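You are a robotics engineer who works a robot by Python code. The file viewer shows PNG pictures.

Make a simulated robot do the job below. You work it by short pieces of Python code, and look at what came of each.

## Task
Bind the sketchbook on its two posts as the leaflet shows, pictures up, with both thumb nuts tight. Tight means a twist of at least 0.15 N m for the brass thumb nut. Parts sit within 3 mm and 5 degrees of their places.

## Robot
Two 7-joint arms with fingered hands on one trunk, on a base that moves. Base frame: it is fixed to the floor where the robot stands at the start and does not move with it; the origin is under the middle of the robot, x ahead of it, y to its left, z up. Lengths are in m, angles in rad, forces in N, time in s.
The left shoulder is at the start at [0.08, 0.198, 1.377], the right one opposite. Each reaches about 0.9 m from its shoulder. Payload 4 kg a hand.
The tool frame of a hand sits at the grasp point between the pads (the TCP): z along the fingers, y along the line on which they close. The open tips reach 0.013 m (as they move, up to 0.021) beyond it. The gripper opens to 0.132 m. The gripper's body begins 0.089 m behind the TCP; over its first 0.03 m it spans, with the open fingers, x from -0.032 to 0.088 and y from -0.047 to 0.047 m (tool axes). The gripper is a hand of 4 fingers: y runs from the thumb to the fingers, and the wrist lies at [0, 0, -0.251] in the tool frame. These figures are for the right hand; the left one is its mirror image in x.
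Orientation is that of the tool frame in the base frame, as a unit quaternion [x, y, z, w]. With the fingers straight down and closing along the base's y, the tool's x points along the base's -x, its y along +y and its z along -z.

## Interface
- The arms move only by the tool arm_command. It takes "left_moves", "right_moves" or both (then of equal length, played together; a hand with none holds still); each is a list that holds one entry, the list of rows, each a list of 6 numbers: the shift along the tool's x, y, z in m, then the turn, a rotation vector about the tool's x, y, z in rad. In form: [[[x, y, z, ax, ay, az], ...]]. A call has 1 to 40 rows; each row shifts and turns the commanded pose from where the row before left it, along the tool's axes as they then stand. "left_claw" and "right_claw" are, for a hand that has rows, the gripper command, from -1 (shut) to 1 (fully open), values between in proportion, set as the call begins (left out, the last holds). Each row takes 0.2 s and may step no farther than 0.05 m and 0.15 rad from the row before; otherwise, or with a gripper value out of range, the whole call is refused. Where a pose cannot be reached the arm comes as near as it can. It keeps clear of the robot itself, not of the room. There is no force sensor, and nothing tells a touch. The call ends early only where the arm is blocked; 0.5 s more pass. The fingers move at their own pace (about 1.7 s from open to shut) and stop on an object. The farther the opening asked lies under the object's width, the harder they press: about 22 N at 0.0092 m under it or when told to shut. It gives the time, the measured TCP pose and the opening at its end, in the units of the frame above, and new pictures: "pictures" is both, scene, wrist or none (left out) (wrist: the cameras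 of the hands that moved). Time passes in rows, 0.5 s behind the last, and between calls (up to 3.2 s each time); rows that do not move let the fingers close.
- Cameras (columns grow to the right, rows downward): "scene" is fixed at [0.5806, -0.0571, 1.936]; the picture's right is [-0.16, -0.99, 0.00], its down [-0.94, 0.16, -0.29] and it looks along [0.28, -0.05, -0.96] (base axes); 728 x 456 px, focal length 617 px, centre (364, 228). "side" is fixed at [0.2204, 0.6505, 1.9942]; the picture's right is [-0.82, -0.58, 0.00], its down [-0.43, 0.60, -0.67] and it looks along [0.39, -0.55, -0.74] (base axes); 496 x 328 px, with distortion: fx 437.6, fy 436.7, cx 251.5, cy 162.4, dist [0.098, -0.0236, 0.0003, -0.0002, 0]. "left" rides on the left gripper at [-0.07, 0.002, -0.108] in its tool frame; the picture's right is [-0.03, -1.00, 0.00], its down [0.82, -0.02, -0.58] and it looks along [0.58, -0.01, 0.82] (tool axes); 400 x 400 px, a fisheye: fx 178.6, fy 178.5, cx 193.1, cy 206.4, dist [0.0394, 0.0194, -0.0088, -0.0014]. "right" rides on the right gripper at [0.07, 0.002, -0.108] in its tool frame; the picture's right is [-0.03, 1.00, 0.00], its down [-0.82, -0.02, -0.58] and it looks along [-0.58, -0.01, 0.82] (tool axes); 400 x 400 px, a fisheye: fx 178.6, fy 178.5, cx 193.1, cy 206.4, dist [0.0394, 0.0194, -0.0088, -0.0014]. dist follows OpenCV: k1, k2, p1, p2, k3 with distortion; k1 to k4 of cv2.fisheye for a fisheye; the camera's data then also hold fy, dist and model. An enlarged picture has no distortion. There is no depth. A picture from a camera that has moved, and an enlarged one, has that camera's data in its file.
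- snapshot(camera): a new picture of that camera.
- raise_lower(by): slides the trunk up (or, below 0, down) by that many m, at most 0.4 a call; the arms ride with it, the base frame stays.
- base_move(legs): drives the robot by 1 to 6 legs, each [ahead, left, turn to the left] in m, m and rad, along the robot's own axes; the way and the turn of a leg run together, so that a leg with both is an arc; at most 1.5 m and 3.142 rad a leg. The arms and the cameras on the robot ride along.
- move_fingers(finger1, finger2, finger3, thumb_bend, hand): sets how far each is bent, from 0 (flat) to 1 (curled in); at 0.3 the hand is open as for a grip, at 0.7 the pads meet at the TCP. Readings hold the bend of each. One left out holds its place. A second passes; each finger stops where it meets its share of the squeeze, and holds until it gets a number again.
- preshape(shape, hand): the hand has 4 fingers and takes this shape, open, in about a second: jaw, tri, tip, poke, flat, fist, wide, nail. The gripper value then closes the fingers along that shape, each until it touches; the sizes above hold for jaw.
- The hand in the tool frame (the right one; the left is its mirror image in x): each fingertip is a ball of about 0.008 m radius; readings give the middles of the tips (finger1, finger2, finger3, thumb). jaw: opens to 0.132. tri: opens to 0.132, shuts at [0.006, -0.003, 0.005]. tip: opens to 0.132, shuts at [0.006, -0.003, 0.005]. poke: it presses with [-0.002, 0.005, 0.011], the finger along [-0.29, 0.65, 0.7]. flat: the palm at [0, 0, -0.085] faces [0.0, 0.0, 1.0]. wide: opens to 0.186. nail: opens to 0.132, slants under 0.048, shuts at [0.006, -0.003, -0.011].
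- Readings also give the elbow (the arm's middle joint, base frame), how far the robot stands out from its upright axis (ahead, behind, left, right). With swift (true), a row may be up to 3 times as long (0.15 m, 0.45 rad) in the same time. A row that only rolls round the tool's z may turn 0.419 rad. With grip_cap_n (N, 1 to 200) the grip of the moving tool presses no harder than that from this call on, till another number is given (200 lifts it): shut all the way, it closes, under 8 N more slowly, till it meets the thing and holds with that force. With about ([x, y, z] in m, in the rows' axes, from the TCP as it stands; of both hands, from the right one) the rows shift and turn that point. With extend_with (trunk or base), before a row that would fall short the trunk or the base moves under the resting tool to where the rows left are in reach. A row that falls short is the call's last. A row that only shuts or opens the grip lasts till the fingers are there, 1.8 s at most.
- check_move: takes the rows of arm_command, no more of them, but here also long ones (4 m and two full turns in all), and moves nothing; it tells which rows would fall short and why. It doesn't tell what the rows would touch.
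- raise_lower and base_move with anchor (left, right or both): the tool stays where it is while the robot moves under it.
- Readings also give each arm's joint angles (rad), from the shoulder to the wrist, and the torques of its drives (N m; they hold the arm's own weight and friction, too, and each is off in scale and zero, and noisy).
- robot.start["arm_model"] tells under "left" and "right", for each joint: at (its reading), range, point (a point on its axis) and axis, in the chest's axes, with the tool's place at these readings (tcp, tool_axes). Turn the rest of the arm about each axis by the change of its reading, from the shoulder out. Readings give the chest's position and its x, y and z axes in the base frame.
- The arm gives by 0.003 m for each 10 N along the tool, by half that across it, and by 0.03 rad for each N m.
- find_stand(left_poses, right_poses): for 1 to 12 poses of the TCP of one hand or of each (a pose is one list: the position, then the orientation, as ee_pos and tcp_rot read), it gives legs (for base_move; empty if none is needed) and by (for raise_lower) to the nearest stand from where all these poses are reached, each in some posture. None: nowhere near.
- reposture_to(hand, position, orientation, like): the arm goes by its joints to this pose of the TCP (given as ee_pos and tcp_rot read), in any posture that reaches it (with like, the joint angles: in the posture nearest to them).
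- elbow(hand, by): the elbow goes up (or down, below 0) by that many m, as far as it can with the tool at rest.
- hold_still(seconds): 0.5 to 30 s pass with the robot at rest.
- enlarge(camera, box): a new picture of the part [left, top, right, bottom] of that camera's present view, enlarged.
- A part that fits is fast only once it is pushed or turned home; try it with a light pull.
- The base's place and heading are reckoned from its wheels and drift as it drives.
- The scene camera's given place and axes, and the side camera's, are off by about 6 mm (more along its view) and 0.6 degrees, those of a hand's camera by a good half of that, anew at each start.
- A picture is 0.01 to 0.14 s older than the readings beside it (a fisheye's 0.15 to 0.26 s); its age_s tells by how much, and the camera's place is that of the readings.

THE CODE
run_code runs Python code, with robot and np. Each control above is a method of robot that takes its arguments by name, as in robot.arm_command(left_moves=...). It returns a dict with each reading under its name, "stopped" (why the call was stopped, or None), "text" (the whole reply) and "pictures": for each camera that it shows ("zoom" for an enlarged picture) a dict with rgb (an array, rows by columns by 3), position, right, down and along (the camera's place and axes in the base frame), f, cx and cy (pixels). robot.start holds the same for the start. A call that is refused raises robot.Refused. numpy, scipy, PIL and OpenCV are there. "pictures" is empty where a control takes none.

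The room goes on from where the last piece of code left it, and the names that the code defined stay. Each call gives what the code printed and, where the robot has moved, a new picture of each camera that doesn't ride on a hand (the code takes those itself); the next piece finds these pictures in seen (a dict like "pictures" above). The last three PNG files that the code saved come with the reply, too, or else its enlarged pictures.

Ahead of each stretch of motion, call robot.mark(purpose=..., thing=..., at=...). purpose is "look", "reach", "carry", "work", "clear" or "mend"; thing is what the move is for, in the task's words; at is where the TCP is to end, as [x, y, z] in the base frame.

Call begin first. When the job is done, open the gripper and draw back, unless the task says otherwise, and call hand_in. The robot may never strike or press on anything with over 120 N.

Request:
begin()

```text
The code runs in /workdir/runs/start0.
clock: 0.0
left_ee_pos: [0.4259, 0.1742, 1.037]
left_tcp_rot: [0.0, 1.0, 0.001, 0.0]
left_finger_gap: 0.1319
left_shape: jaw
left_bend: [0.3, 0.3, 0.3, 0.3]
left_fingertips: [[-0.0177, 0.0743, 0.0054], [0.0178, 0.0736, 0.0043], [0.0182, -0.074, 0.005], [-0.0177, -0.0748, 0.005]]
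left_joint angles: [-0.068, -0.66, 1.644, 1.065, 1.888, 2.815, -2.756]
left_joint torques: [0.21, 5.68, 11.97, 6.41, -0.02, 0.0, -0.01]
left_elbow: [0.1359, 0.194, 1.1823]
right_ee_pos: [0.3577, -0.152, 1.0361]
right_tcp_rot: [0.0, 1.0, 0.0, 0.002]
right_finger_gap: 0.1319
right_shape: jaw
right_bend: [0.3, 0.3, 0.3, 0.3]
right_fingertips: [[0.0172, 0.0738, 0.0052], [-0.0175, 0.0745, 0.0054], [-0.0179, -0.0743, 0.005], [0.0185, -0.0738, 0.0049]]
right_joint angles: [-0.161, -0.986, 1.66, 1.391, 1.847, 2.861, 0.436]
right_joint torques: [0.63, 2.56, 11.16, 7.05, -0.17, 0.0, -0.04]
right_elbow: [0.0719, -0.2008, 1.1724]
trunk travel left (down, up): [-0.786, 0.054]
robot x, y, heading: [0.0005, 0.0026, -0.001]
stands out: [0.52, 0.275, 0.275, 0.28]
chest position: [0.0015, -0.0001, 1.3757]
chest axes: [[1.0, 0.0, -0.0011], [0.0, 1.0, 0.0], [0.0011, 0.0, 1.0]]
at 0 s; pictures: scene, side
```

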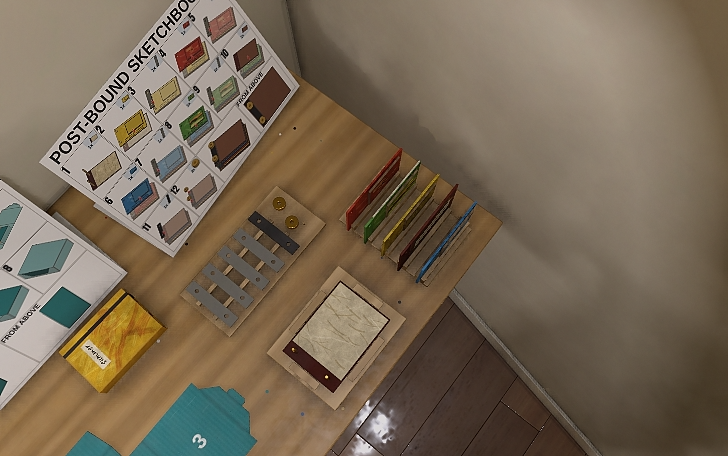

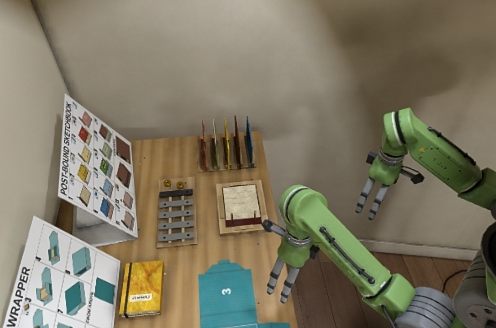

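```python
from PIL import Image
import os
print(robot.start.keys())
for k,v in robot.start['pictures'].items():
    print(k,{a:(b if a!='rgb' else b.shape) for a,b in v.items()})
print(robot.start['arm_model'])
def zoom(cam,box,name):
    r=robot.enlarge(camera=cam,box=box)
    p=r['pictures']['zoom']
    Image.fromarray(p['rgb']).save(name)
    return p
z1=zoom('scene',[30,0,310,270],'z1.png')
print({a:(b if a!='rgb' else b.shape) for a,b in z1.items()})
z2=zoom('scene',[170,170,350,350],'z2.png')
z3=zoom('scene',[330,130,510,310],'z3.png')
```

```text
dict_keys(['stopped', 'text', 'clock', 'left_ee_pos', 'left_tcp_rot', 'left_finger_gap', 'left_shape', 'left_bend', 'left_fingertips', 'left_joint angles', 'left_joint torques', 'left_elbow', 'right_ee_pos', 'right_tcp_rot', 'right_finger_gap', 'right_shape', 'right_bend', 'right_fingertips', 'right_joint angles', 'right_joint torques', 'right_elbow', 'trunk travel left (down, up)', 'robot x, y, heading', 'stands out', 'chest position', 'chest axes', 'pictures', 'arm_model'])
scene {'position': array([ 0.5806, -0.0571,  1.936 ]), 'right': array([-0.1649, -0.9863,  0.    ]), 'down': array([-0.9447,  0.1579, -0.2874]), 'along': array([ 0.2834, -0.0474, -0.9578]), 'f': 617.3, 'cx': 364.0, 'cy': 228.0, 'age_s': 0.039, 'rgb': (456, 728, 3)}
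right {'position': array([ 0.2858, -0.1517,  1.144 ]), 'right': array([0.0249, 0.9997, 0.0011]), 'down': array([ 0.8142, -0.021 ,  0.5801]), 'along': array([ 0.5799, -0.0135, -0.8145]), 'f': 178.6, 'cx': 193.1, 'cy': 206.4, 'fy': 178.5, 'dist': array([ 0.0394,  0.0194, -0.0088, -0.0014]), 'model': 'fisheye', 'age_s': 0.21, 'rgb': (400, 400, 3)}
left {'position': array([0.4961, 0.1771, 1.1462]), 'right': array([ 0.0265, -0.9997,  0.0019]), 'down': array([-0.816 , -0.0205,  0.5776]), 'along': array([-0.5774, -0.0168, -0.8163]), 'f': 178.6, 'cx': 193.1, 'cy': 206.4, 'fy': 178.5, 'dist': array([ 0.0394,  0.0194, -0.0088, -0.0014]), 'model': 'fisheye', 'age_s': 0.229, 'rgb': (400, 400, 3)}
side {'position': array([0.2204, 0.6505, 1.9942]), 'right': array([-0.8175, -0.5759,  0.    ]), 'down': array([-0.4262,  0.6049, -0.6727]), 'along': array([ 0.3874, -0.5499, -0.74  ]), 'f': 437.6, 'cx': 251.5, 'cy': 162.4, 'fy': 436.7, 'dist': array([ 0.098 , -0.0236,  0.0003, -0.0002,  0.    ]), 'model': 'radial', 'age_s': 0.018, 'rgb': (328, 496, 3)}
{'left': {'at': [-0.06737, -0.65921, 1.6434, 1.06483, 1.88897, 2.81504, -2.75587], 'range': [[-1.8675, 1.8675], [-1.15192, 2.16421], [-0.45379, 1.65806], [0.03491, 2.56563], [-2.86234, 2.86234], [-2.86234, 2.86234], [-3.00197, 3.00197]], 'point': [[0.0784, 0.1975, 0.1003], [0.0785, 0.1975, 0.0002], [-0.024, 0.2045, -0.1326], [0.1355, 0.1937, -0.1954], [0.2385, 0.1868, -0.1824], [0.4222, 0.1744, -0.0867], [0.4223, 0.1744, -0.1567]], 'axis': [[-0.0011, 0.0, 1.0], [-0.0673, -0.9977, -0.0001], [-0.0673, -0.9977, -0.0001], [-0.0673, -0.9977, -0.0001], [-0.8853, 0.0598, -0.4612], [-0.803, 0.3256, 0.4991], [-0.0013, 0.0, 1.0]], 'slides': [False, False, False, False, False, False, False], 'tcp': [0.4225, 0.1744, -0.338], 'tool_axes': [[-1.0, -0.0002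, -0.0013], [-0.0002, 1.0, 0.0], [0.0013, 0.0, -1.0]]}, 'right': {'at': [-0.16022, -0.98576, 1.65998, 1.3905, 1.84691, 2.86007, 0.43633], 'range': [[-1.8675, 1.8675], [-1.15192, 2.16421], [-0.45379, 1.65806], [0.03491, 2.56563], [-2.86234, 2.86234], [-2.86234, 2.86234], [-3.00197, 3.00197]], 'point': [[0.0784, -0.1975, 0.1003], [0.0785, -0.1975, 0.0002], [-0.0596, -0.2198, -0.0927], [0.0718, -0.1986, -0.2012], [0.1735, -0.1822, -0.1865], [0.3537, -0.1531, -0.088], [0.3541, -0.153, -0.158]], 'axis': [[0.0011, 0.0, -1.0], [0.1595, -0.9872, 0.0002], [0.1595, -0.9872, 0.0002], [0.1595, -0.9872, 0.0002], [0.8687, 0.1405, 0.475], [0.7876, 0.3663, -0.4956], [0.0055, 0.0007, -1.0]], 'slides': [False, False, False, False, False, False, False], 'tcp': [0.3551, -0.1529, -0.3393], 'tool_axes': [[-1.0, 0.0, -0.0055], [0.0, 1.0, 0.0007], [0.0055, 0.0007, -1.0]]}}
{'position': array([ 0.5806, -0.0571,  1.936 ]), 'right': array([-0.1649, -0.9863,  0.    ]), 'down': array([-0.9447,  0.1579, -0.2874]), 'along': array([ 0.2834, -0.0474, -0.9578]), 'f': 1042.6, 'cx': 614.8, 'cy': 385.1, 'age_s': 0.039, 'rgb': (456, 728, 3)}
at 0 s; pictures: z1.png, z2.png, z3.png
```

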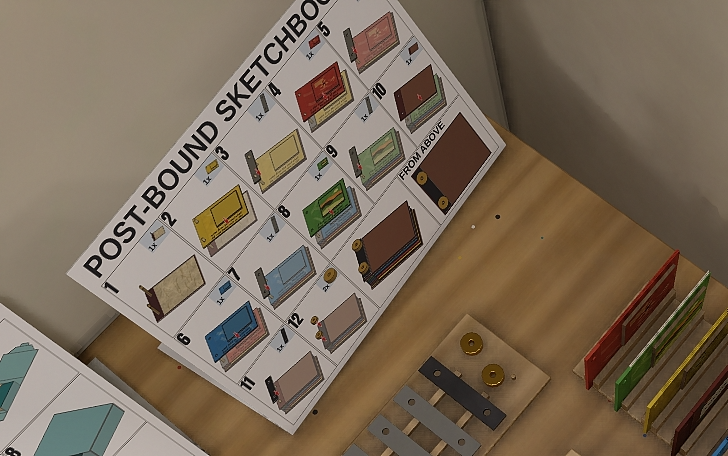

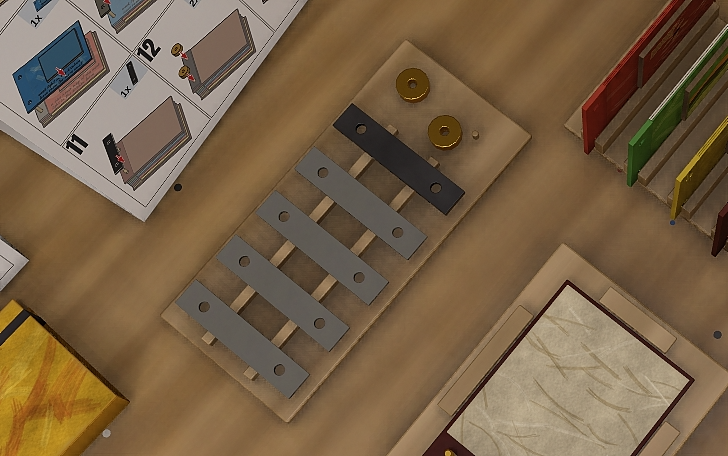

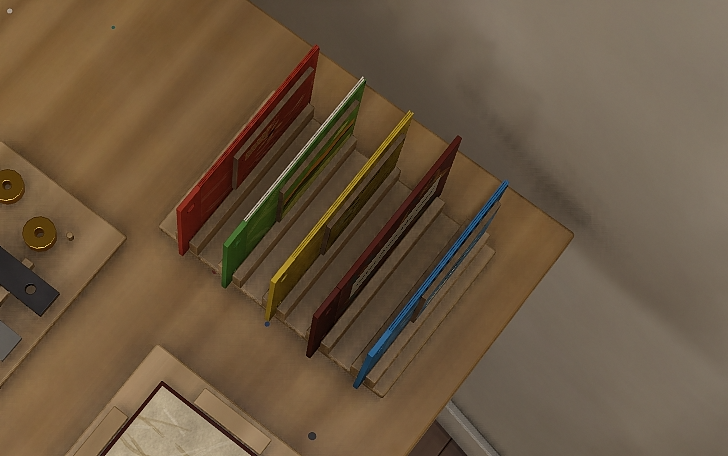

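```python
z=zoom('scene',[55,85,195,215],'z1.png')
z=zoom('scene',[140,0,290,120],'z2.png')
z=zoom('scene',[135,110,275,250],'z3.png')
```

```text
at 0 s; pictures: z1.png, z2.png, z3.png
```

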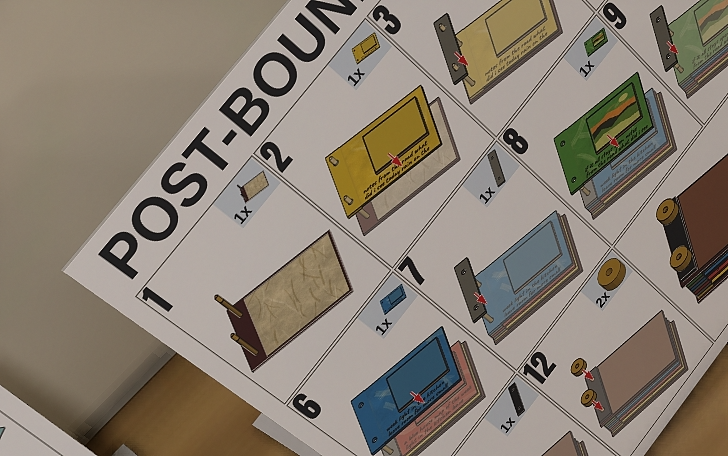

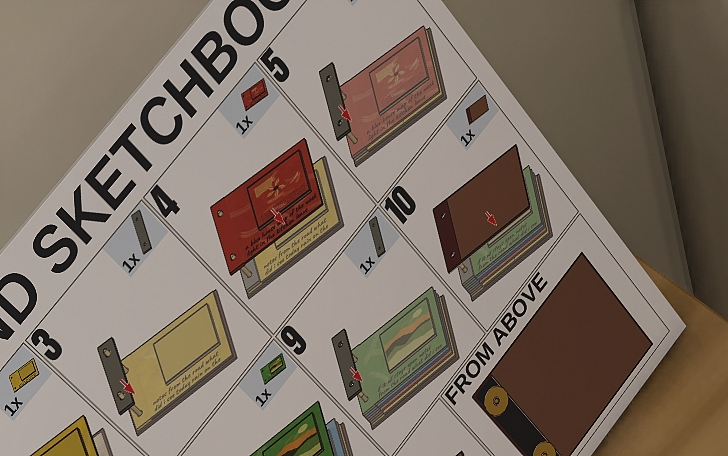

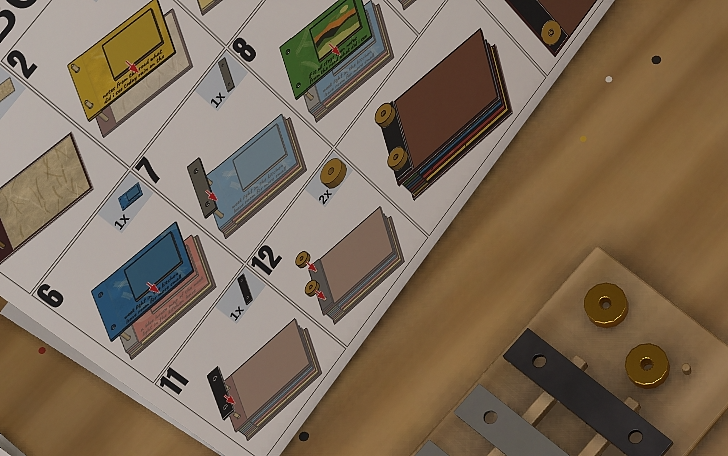

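```python
z=zoom('scene',[255,255,415,415],'z1.png')
z=zoom('side',[185,105,275,180],'z2.png')
z=zoom('side',[150,165,280,255],'z3.png')
```

```text
at 0 s; pictures: z1.png, z2.png, z3.png
```

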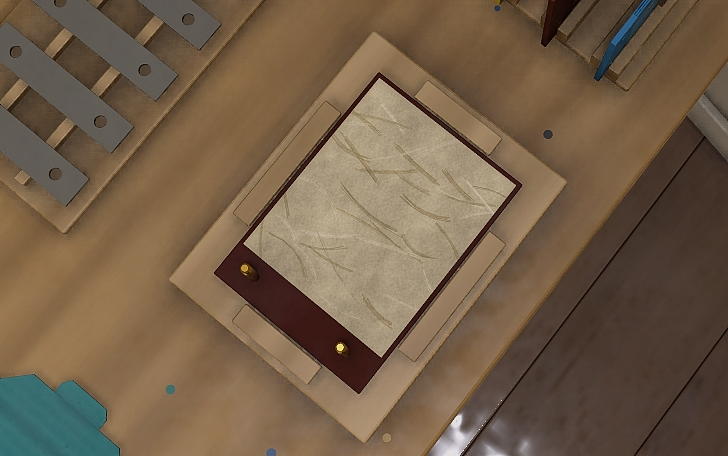

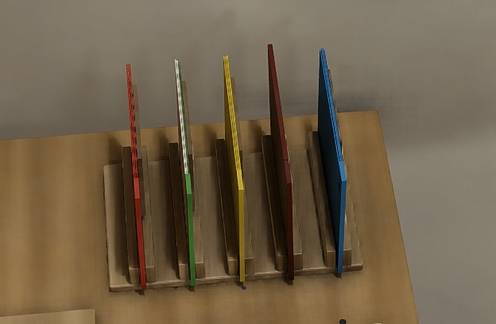

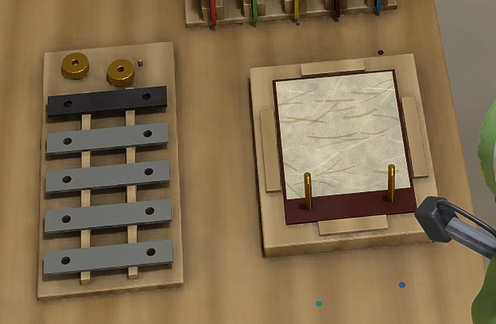

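```python
z=zoom('scene',[335,143,435,243],'z1.png')
z=zoom('scene',[385,180,485,290],'z2.png')
z=zoom('scene',[335,195,435,275],'z3.png')
```

```text
at 0 s; pictures: z1.png, z2.png, z3.png
```

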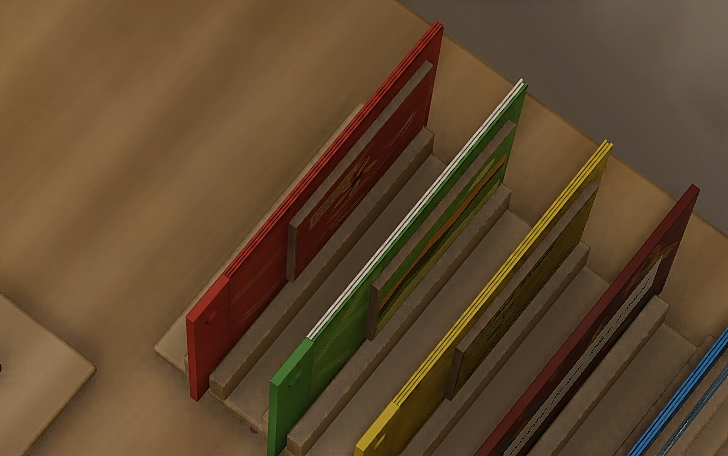

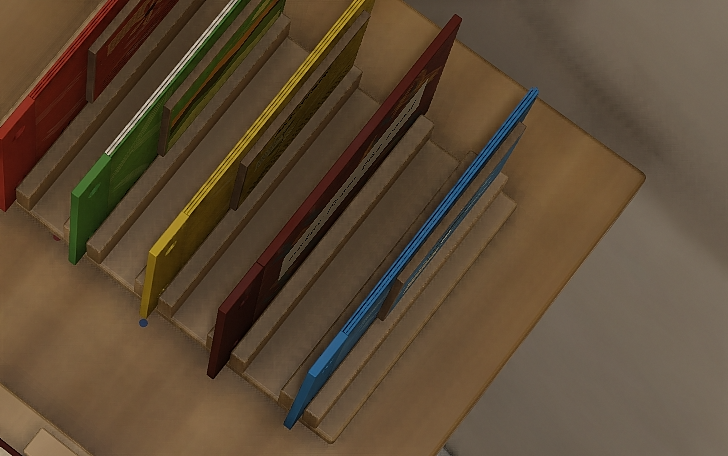

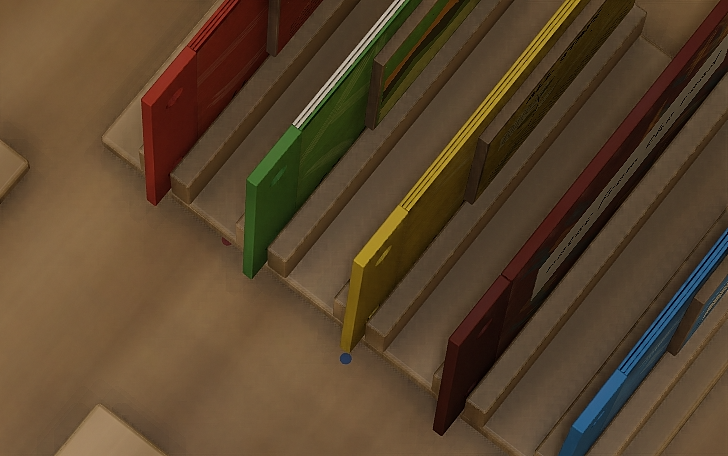

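```python
import cv2
from scipy.spatial.transform import Rotation as Rot
np.set_printoptions(precision=4,suppress=True,linewidth=150)
def ray(p,uv):
    u,v=uv
    fx=p['f']; fy=p.get('fy',fx)
    if p.get('model')=='fisheye':
        K=np.array([[fx,0,p['cx']],[0,fy,p['cy']],[0,0,1]])
        xd=(u-p['cx'])/fx; yd=(v-p['cy'])/fy; td=np.hypot(xd,yd); k=p['dist']; t=td
        for i in range(20):
            t=t-(t*(1+k[0]*t**2+k[1]*t**4+k[2]*t**6+k[3]*t**8)-td)/(1+3*k[0]*t**2+5*k[1]*t**4+7*k[2]*t**6+9*k[3]*t**8)
        s=np.sin(t)/max(td,1e-9)
        d=p['right']*xd*s+p['down']*yd*s+p['along']*np.cos(t)
    elif p.get('model')=='radial':
        K=np.array([[fx,0,p['cx']],[0,fy,p['cy']],[0,0,1]])
        x,y=cv2.undistortPoints(np.array([[[u,v]]],float),K,np.array(p['dist']))[0,0]
        d=p['right']*x+p['down']*y+p['along']
    else:
        d=p['right']*(u-p['cx'])/fx+p['down']*(v-p['cy'])/fy+p['along']
    return np.array(p['position']),d/np.linalg.norm(d)
def proj(p,X):
    d=np.array(X)-p['position']; x,y,z=d@p['right'],d@p['down'],d@p['along']
    fx=p['f']; fy=p.get('fy',fx)
    if p.get('model')=='fisheye':
        r=np.hypot(x,y); t=np.arctan2(r,z); k=p['dist']
        td=t*(1+k[0]*t**2+k[1]*t**4+k[2]*t**6+k[3]*t**8)
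        return np.array([p['cx']+fx*td*x/r,p['cy']+fy*td*y/r])
    x/=z;y/=z
    if p.get('model')=='radial':
        k=p['dist'];r2=x*x+y*y;s=1+k[0]*r2+k[1]*r2*r2
        x,y=x*s+2*k[2]*x*y+k[3]*(r2+2*x*x),y*s+k[2]*(r2+2*y*y)+2*k[3]*x*y
    return np.array([p['cx']+fx*x,p['cy']+fy*y])
def tri(obs):
    A=np.zeros((3,3));b=np.zeros(3);rs=[]
    for p,uv in obs:
        o,d=ray(p,uv);M=np.eye(3)-np.outer(d,d);A+=M;b+=M@o;rs.append((o,M))
    X=np.linalg.solve(A,b)
    return X,[round(float(np.linalg.norm(M@(X-o))),4) for o,M in rs]
def onz(p,uv,z):
    o,d=ray(p,uv);return o+d*(z-o[2])/d[2]
Z={}
Z['sj']=zoom('scene',[255,255,415,415],'a.png')
Z['dj']=zoom('side',[150,165,280,255],'a.png')
Z['st']=zoom('scene',[170,170,350,350],'a.png')
Z['sr']=zoom('scene',[330,130,510,310],'a.png')
Z['dr']=zoom('side',[185,105,275,180],'a.png')
os.remove('a.png')
pts={'cover FL(hinge,far)':(('sj',(214,273)),('dj',(286,224))),
'cover hinge near':(('sj',(359,393)),('dj',(416,212))),
'cover end far':(('sj',(380,72)),('dj',(273,80))),
'cover end near':(('sj',(522,185)),('dj',(394,69))),
'post far top':(('sj',(244.5,268.5)),('dj',(307,174))),
'post near top':(('sj',(340.5,347.5)),('dj',(392,166))),
'nut far':(('st',(412,84)),('dj',(74.5,62))),
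'nut near':(('st',(444,131)),('dj',(120.5,68))),
'black far hole':(('st',(361,129)),('dj',(67,103.5))),
'black near hole':(('st',(436,188)),('dj',(147,97))),
'g4 far':(('st',(322.5,172)),('dj',(66.5,140.5))),
'g4 near':(('st',(398,232)),('dj',(147.5,133.5))),
'g1 far':(('st',(204,307)),('dj',(65.5,259.5))),
'g1 near':(('st',(279.5,369.5)),('dj',(150.5,252))),
'red top end':(('sr',(317,45)),('dr',(128,65))),
'red top hinge':(('sr',(179,208)),('dr',(137,178))),
'green top end':(('sr',(363,78)),('dr',(177,60))),
'green top hinge':(('sr',(225,242)),('dr',(188,174))),
'yel top end':(('sr',(410,112)),('dr',(226,56))),
'blue top end':(('sr',(506,182)),('dr',(322,49))),
'cover top end':(('sr',(459,137)),('dr',(270,45))),
'table corner':(('sr',(574,233)),('dr',(378,110))),
}
for k,(a,b) in pts.items():
    print(k,*tri([(Z[a[0]],a[1]),(Z[b[0]],b[1])]))
```

```text
cover FL(hinge,far) [0.7143 0.0693 0.859 ] [0.0104, 0.0104]
cover hinge near [ 0.631  -0.0063  0.858 ] [0.0107, 0.0107]
cover end far [ 0.8198 -0.0488  0.8597] [0.0103, 0.0103]
cover end near [ 0.7357 -0.1233  0.8615] [0.0105, 0.0105]
post far top [0.7078 0.0457 0.9104] [0.0101, 0.0101]
post near top [ 0.6547 -0.0023  0.9105] [0.0099, 0.0099]
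nut far [0.9826 0.0414 0.8595] [0.0109, 0.0109]
nut near [0.9423 0.0229 0.8611] [0.0106, 0.0106]
black far hole [0.9542 0.082  0.8604] [0.0109, 0.0109]
black near hole [0.9009 0.0341 0.8601] [0.0103, 0.0103]
g4 far [0.9266 0.113  0.8599] [0.0107, 0.0107]
g4 near [0.8736 0.065  0.8594] [0.0104, 0.0104]
g1 far [0.8424 0.2053 0.8604] [0.0106, 0.0106]
g1 near [0.7902 0.1578 0.859 ] [0.0104, 0.0104]
red top end [ 1.0128 -0.1898  0.9534] [0.0095, 0.0095]
red top hinge [ 0.9056 -0.0766  0.9795] [0.0114, 0.0114]
green top end [ 0.9825 -0.2157  0.9559] [0.0094, 0.0094]
green top hinge [ 0.8777 -0.1022  0.9793] [0.011, 0.011]
yel top end [ 0.9525 -0.242   0.9569] [0.0092, 0.0092]
blue top end [ 0.8932 -0.2943  0.9574] [0.0096, 0.0096]
cover top end [ 0.9279 -0.2695  0.9617] [0.0094, 0.0094]
table corner [ 0.8823 -0.3632  0.8417] [0.0098, 0.0098]
at 0 s; pictures: 016_zoom.png, 017_zoom.png, 018_zoom.png
```

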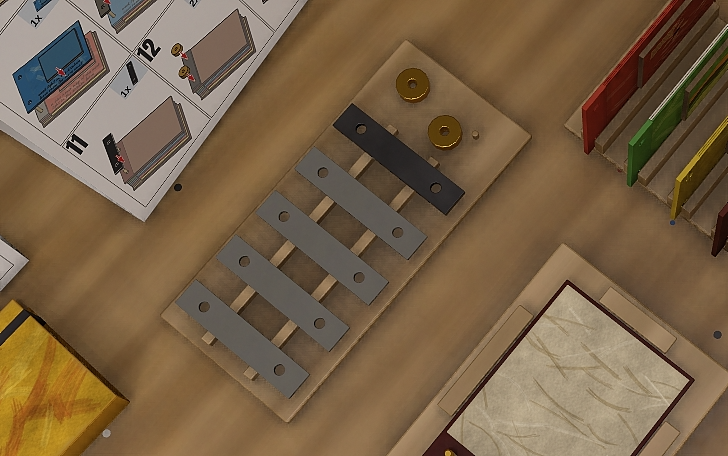

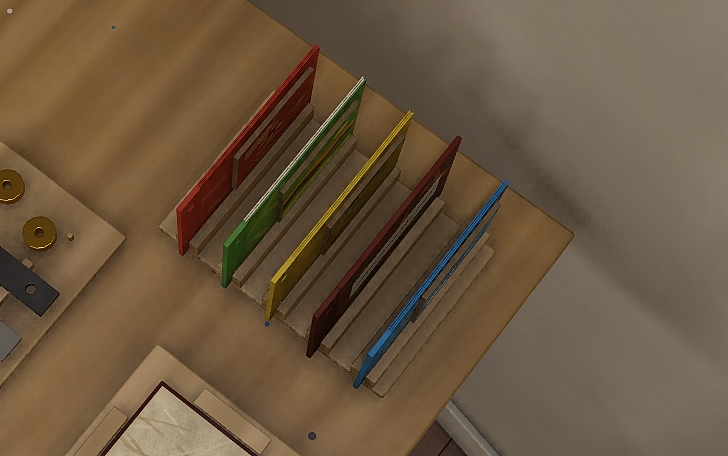

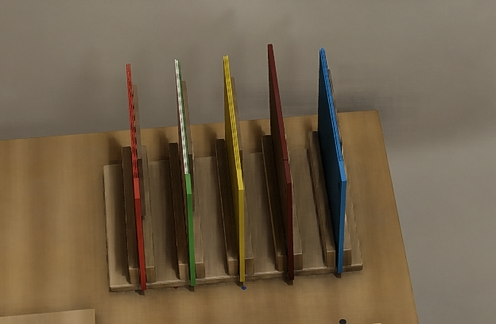

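```python
a=robot.snapshot(camera='left')['pictures']['left']; b=robot.snapshot(camera='right')['pictures']['right']
Image.fromarray(np.hstack([a['rgb'],b['rgb']])).resize((1600,800),Image.LANCZOS).save('w.png')
z=zoom('side',[245,180,345,310],'z1.png')
z=zoom('side',[335,100,435,230],'z2.png')
```

```text
at 0 s; pictures: w.png, z1.png, z2.png
```

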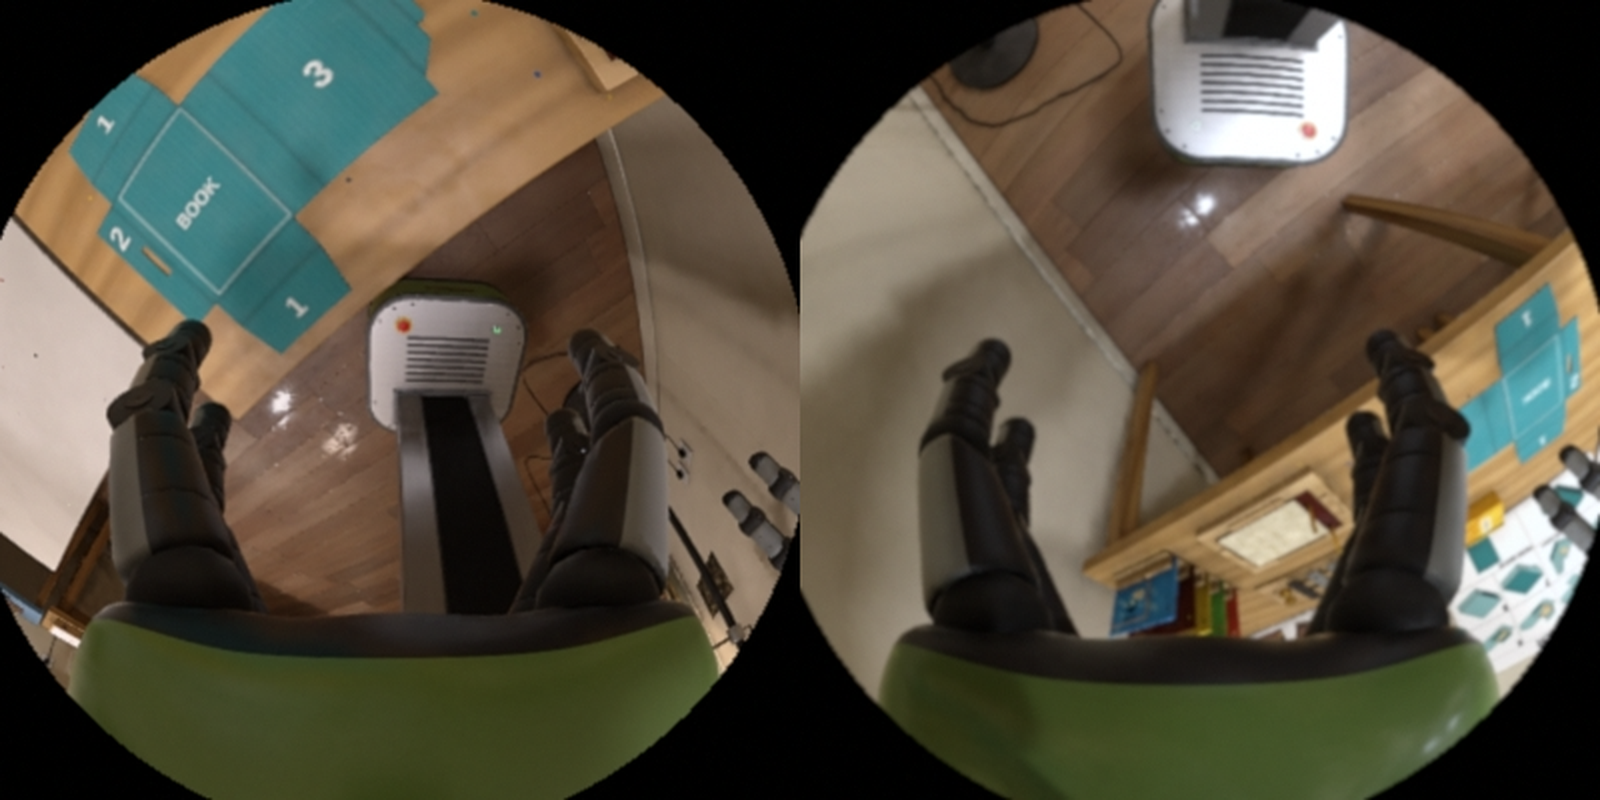

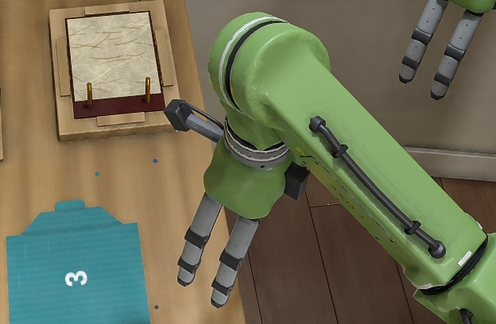

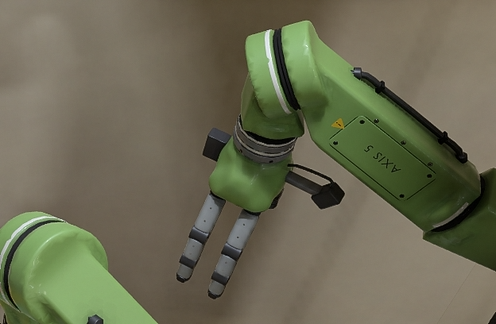

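```python
W0={'l':a,'r':b}
Z['r_jig']=zoom('right',[190,225,280,300],'z1.png')
Z['r_rack']=zoom('right',[135,260,235,330],'z2.png')
Z['l_tab']=zoom('left',[130,0,330,130],'z3.png')
for k in ['r_jig','r_rack','l_tab']: print({a:(b if a!='rgb' else b.shape) for a,b in Z[k].items()})
ang=np.radians(42)
def TF(X):
    X=np.array(X);return np.array([X[0]*np.cos(ang)+X[1]*np.sin(ang),X[0]*np.sin(ang)-X[1]*np.cos(ang),X[2]])
print('legs',TF(onz(b,((1345-800)/2,203/2),0)),TF(onz(b,((1150-800)/2,362/2),0)))
print('baseboard',[TF(onz(b,((u-800)/2,v/2),0)) for u,v in [(935,95),(1130,360)]])
for zz in [0.2,0.25,0.3,0.35]:
    print(zz,'col',[tuple(onz(b,((u-800)/2,v/2),zz).round(3)) for u,v in [(1188,42),(1345,50),(1250,155)]],[tuple(onz(a,(u/2,v/2),zz).round(3)) for u,v in [(397,392),(497,394),(450,295)]])
print(tri([(b,((1188-800)/2,42/2)),(a,(497/2,394/2))]),tri([(b,((1345-800)/2,50/2)),(a,(397/2,392/2))]),tri([(b,((1309-800)/2,130/2)),(a,(403/2,325/2))]))
```

```text
{'position': array([ 0.2858, -0.1517,  1.144 ]), 'right': array([0.0249, 0.9997, 0.0011]), 'down': array([ 0.8142, -0.021 ,  0.5801]), 'along': array([ 0.5799, -0.0135, -0.8145]), 'f': 676.8, 'cx': 12.5, 'cy': -44.2, 'age_s': 0.21, 'rgb': (400, 400, 3)}
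{'position': array([ 0.2858, -0.1517,  1.144 ]), 'right': array([0.0249, 0.9997, 0.0011]), 'down': array([ 0.8142, -0.021 ,  0.5801]), 'along': array([ 0.5799, -0.0135, -0.8145]), 'f': 596.2, 'cx': 234.0, 'cy': -141.2, 'age_s': 0.21, 'rgb': (400, 400, 3)}
{'position': array([0.4961, 0.1771, 1.1462]), 'right': array([ 0.0265, -0.9997,  0.0019]), 'down': array([-0.816 , -0.0205,  0.5776]), 'along': array([-0.5774, -0.0168, -0.8163]), 'f': 93.2, 'cx': 199.8, 'cy': 199.8, 'age_s': 0.229, 'rgb': (400, 400, 3)}
legs [ 0.4602 -0.0501  0.    ] [0.4508 0.8032 0.    ]
baseboard [array([-0.7335,  0.5921,  0.    ]), array([0.3946, 0.8494, 0.    ])]
0.2 col [(np.float64(-0.083), np.float64(-0.137), np.float64(0.2)), (np.float64(-0.099), np.float64(0.239), np.float64(0.2)), (np.float64(0.202), np.float64(0.005), np.float64(0.2))] [(np.float64(-0.093), np.float64(0.126), np.float64(0.2)), (np.float64(-0.09), np.float64(-0.197), np.float64(0.2)), (np.float64(0.224), np.float64(-0.006), np.float64(0.2))]
0.25 col [(np.float64(-0.063), np.float64(-0.138), np.float64(0.25)), (np.float64(-0.079), np.float64(0.219), np.float64(0.25)), (np.float64(0.207), np.float64(-0.004), np.float64(0.25))] [(np.float64(-0.062), np.float64(0.129), np.float64(0.25)), (np.float64(-0.059), np.float64(-0.177), np.float64(0.25)), (np.float64(0.239), np.float64(0.004), np.float64(0.25))]
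0.3 col [(np.float64(-0.044), np.float64(-0.139), np.float64(0.3)), (np.float64(-0.058), np.float64(0.198), np.float64(0.3)), (np.float64(0.211), np.float64(-0.012), np.float64(0.3))] [(np.float64(-0.031), np.float64(0.131), np.float64(0.3)), (np.float64(-0.028), np.float64(-0.158), np.float64(0.3)), (np.float64(0.253), np.float64(0.014), np.float64(0.3))]
0.35 col [(np.float64(-0.024), np.float64(-0.14), np.float64(0.35)), (np.float64(-0.038), np.float64(0.177), np.float64(0.35)), (np.float64(0.216), np.float64(-0.02), np.float64(0.35))] [(np.float64(0.001), np.float64(0.134), np.float64(0.35)), (np.float64(0.003), np.float64(-0.138), np.float64(0.35)), (np.float64(0.267), np.float64(0.023), np.float64(0.35))]
(array([-0.0236, -0.1442,  0.325 ]), [0.0108, 0.0108]) (array([0.0044, 0.1446, 0.3972]), [0.0232, 0.0232]) (array([0.1451, 0.126 , 0.2592]), [0.0084, 0.0084])
at 0 s; pictures: z1.png, z2.png, z3.png
```

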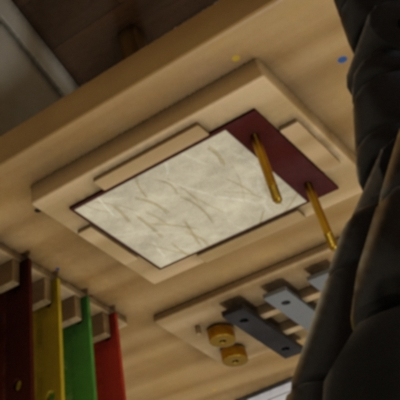

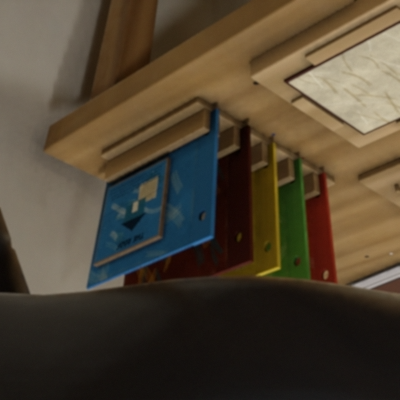

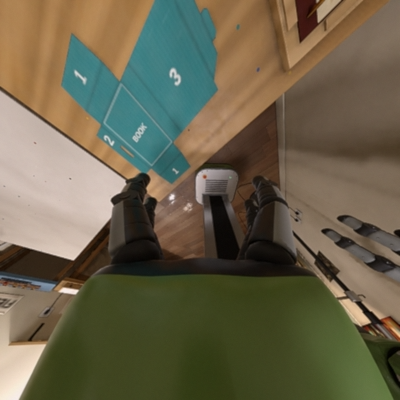

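```python
def zc(cam,uv,w,name=None,h=None):
    asp={'scene':456/728,'side':328/496}.get(cam,1.0)
    if h is None: h=w*asp
    p=robot.enlarge(camera=cam,box=[uv[0]-w/2,uv[1]-h/2,uv[0]+w/2,uv[1]+h/2])['pictures']['zoom']
    if name: Image.fromarray(p['rgb']).save(name)
    return p
def save2(p,name,s=2):
    im=Image.fromarray(p['rgb']); im.resize((im.width*s,im.height*s),Image.BICUBIC).save(name)
Z['s_post']=zc('scene',(309,363),110); save2(Z['s_post'],'z1.png')
Z['s_nut']=zc('scene',(280,225),110); save2(Z['s_nut'],'z2.png')
Z['d_post']=zc('side',(242,212),70); save2(Z['d_post'],'z3.png',3)
print([ (Z[k]['f'],Z[k]['cx'],Z[k]['cy']) for k in ['s_post','s_nut','d_post']])
```

```text
[(4079.7, 727.5, -664.2), (4079.7, 919.1, 247.8), (3077.1, 314.4, -186.8)]
at 0 s; pictures: z1.png, z2.png, z3.png
```

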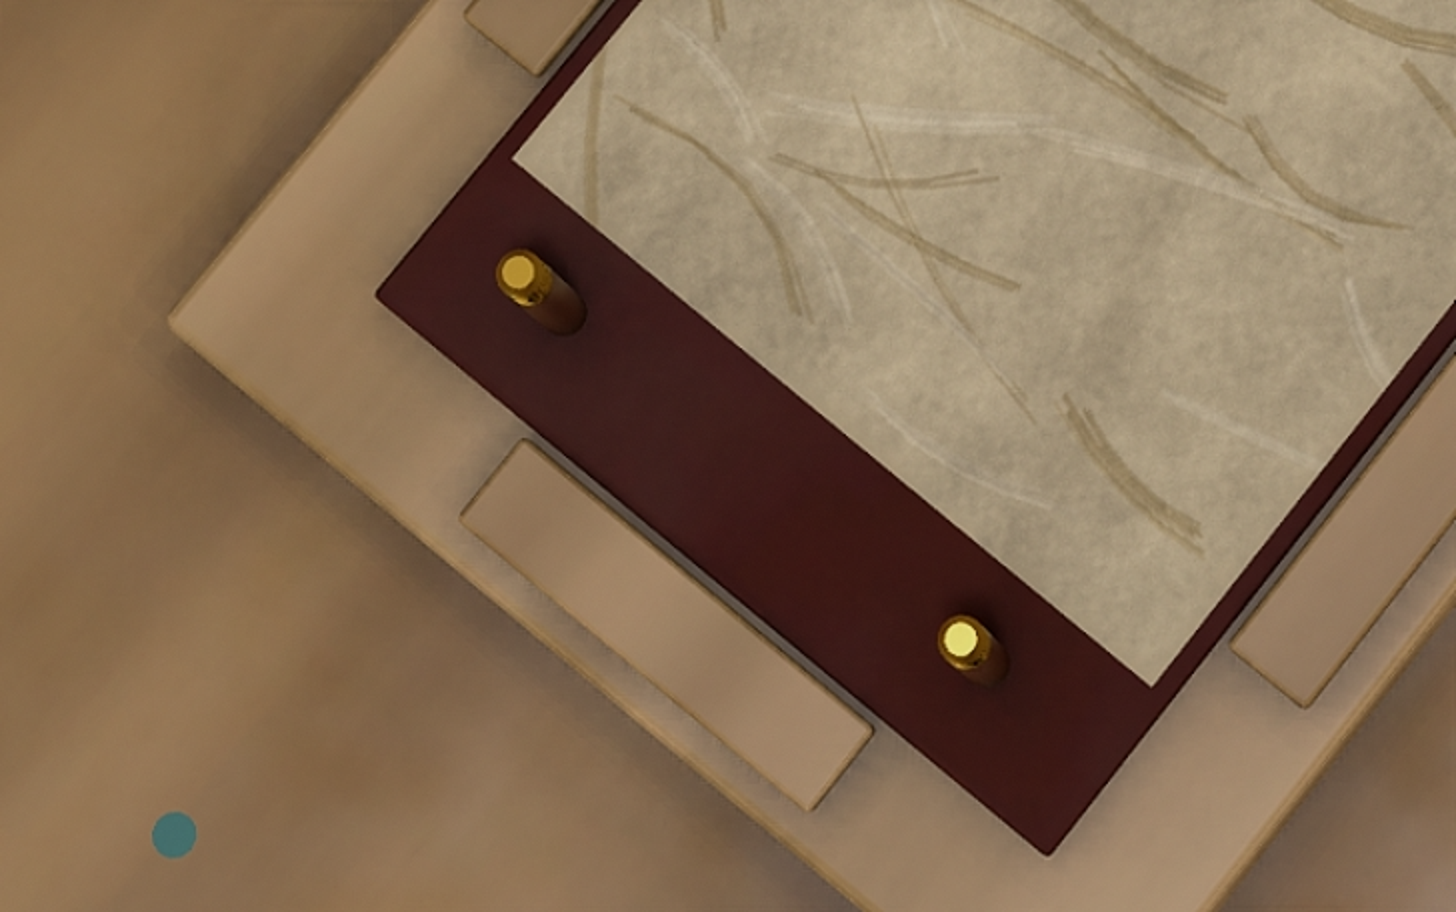

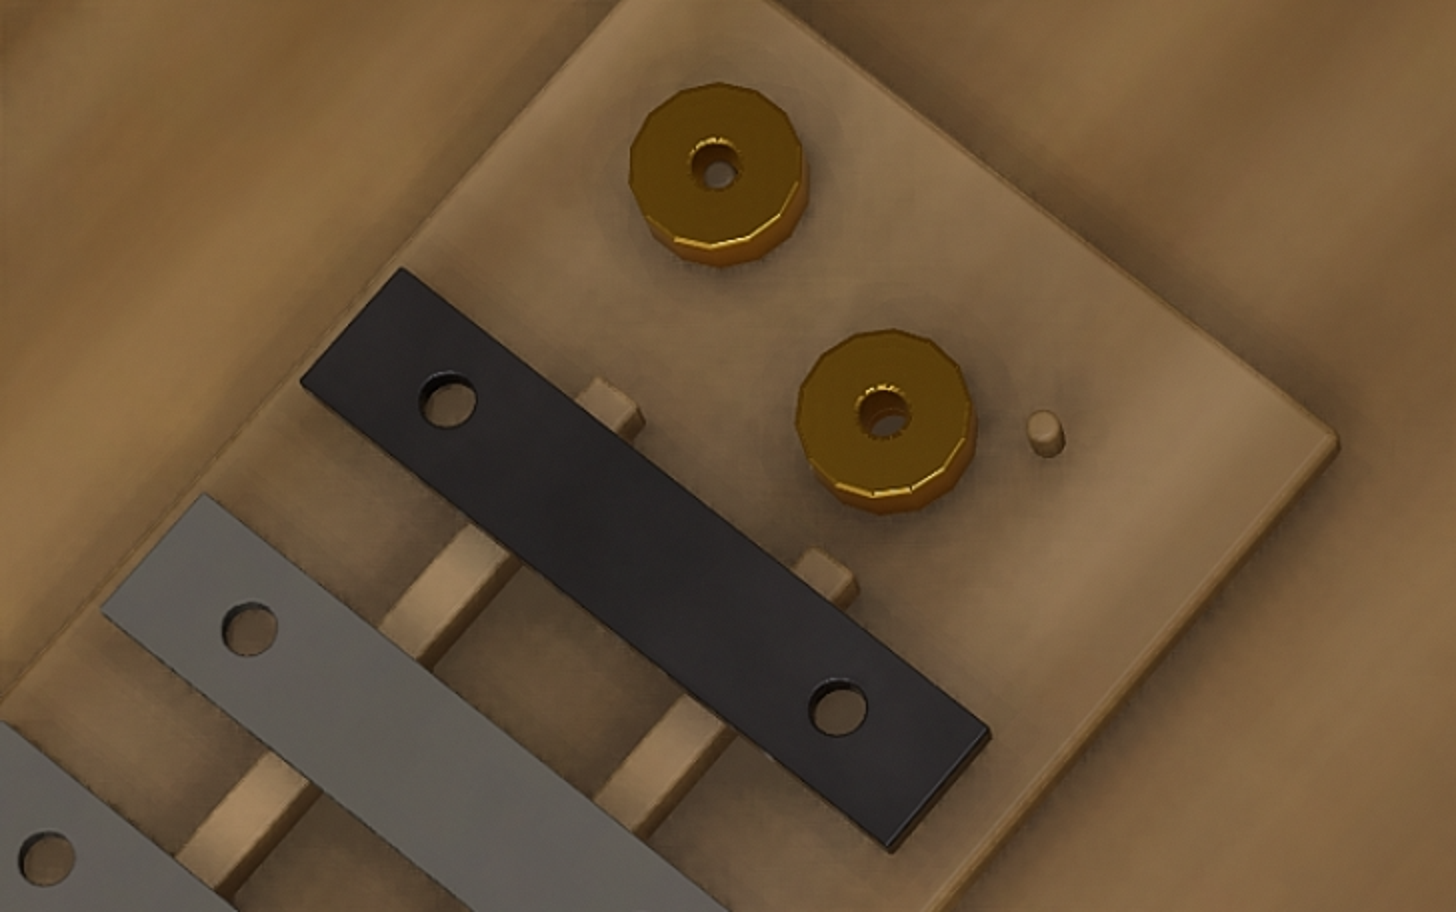

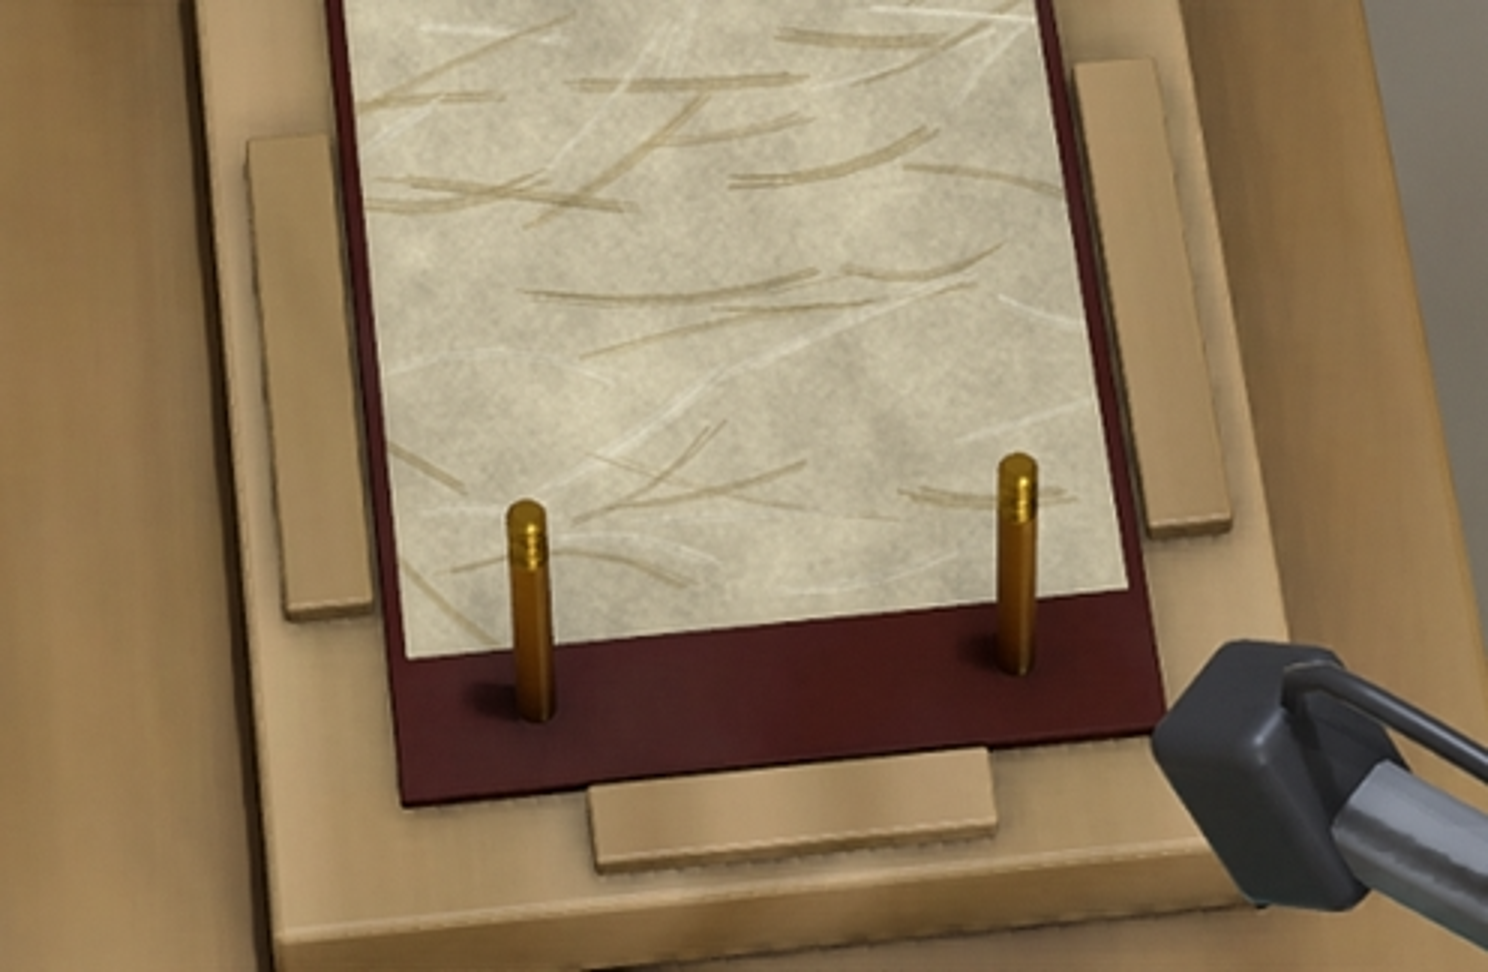

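```python
Z['d_nut']=zc('side',(176,194),66); save2(Z['d_nut'],'z1.png',3)
Z['r_post']=zc('right',(257,266),40); save2(Z['r_post'],'z2.png',3)
Z['d_g1']=zc('side',(177,230),66); save2(Z['d_g1'],'z3.png',3)
```

```text
at 0 s; pictures: z1.png, z2.png, z3.png
```

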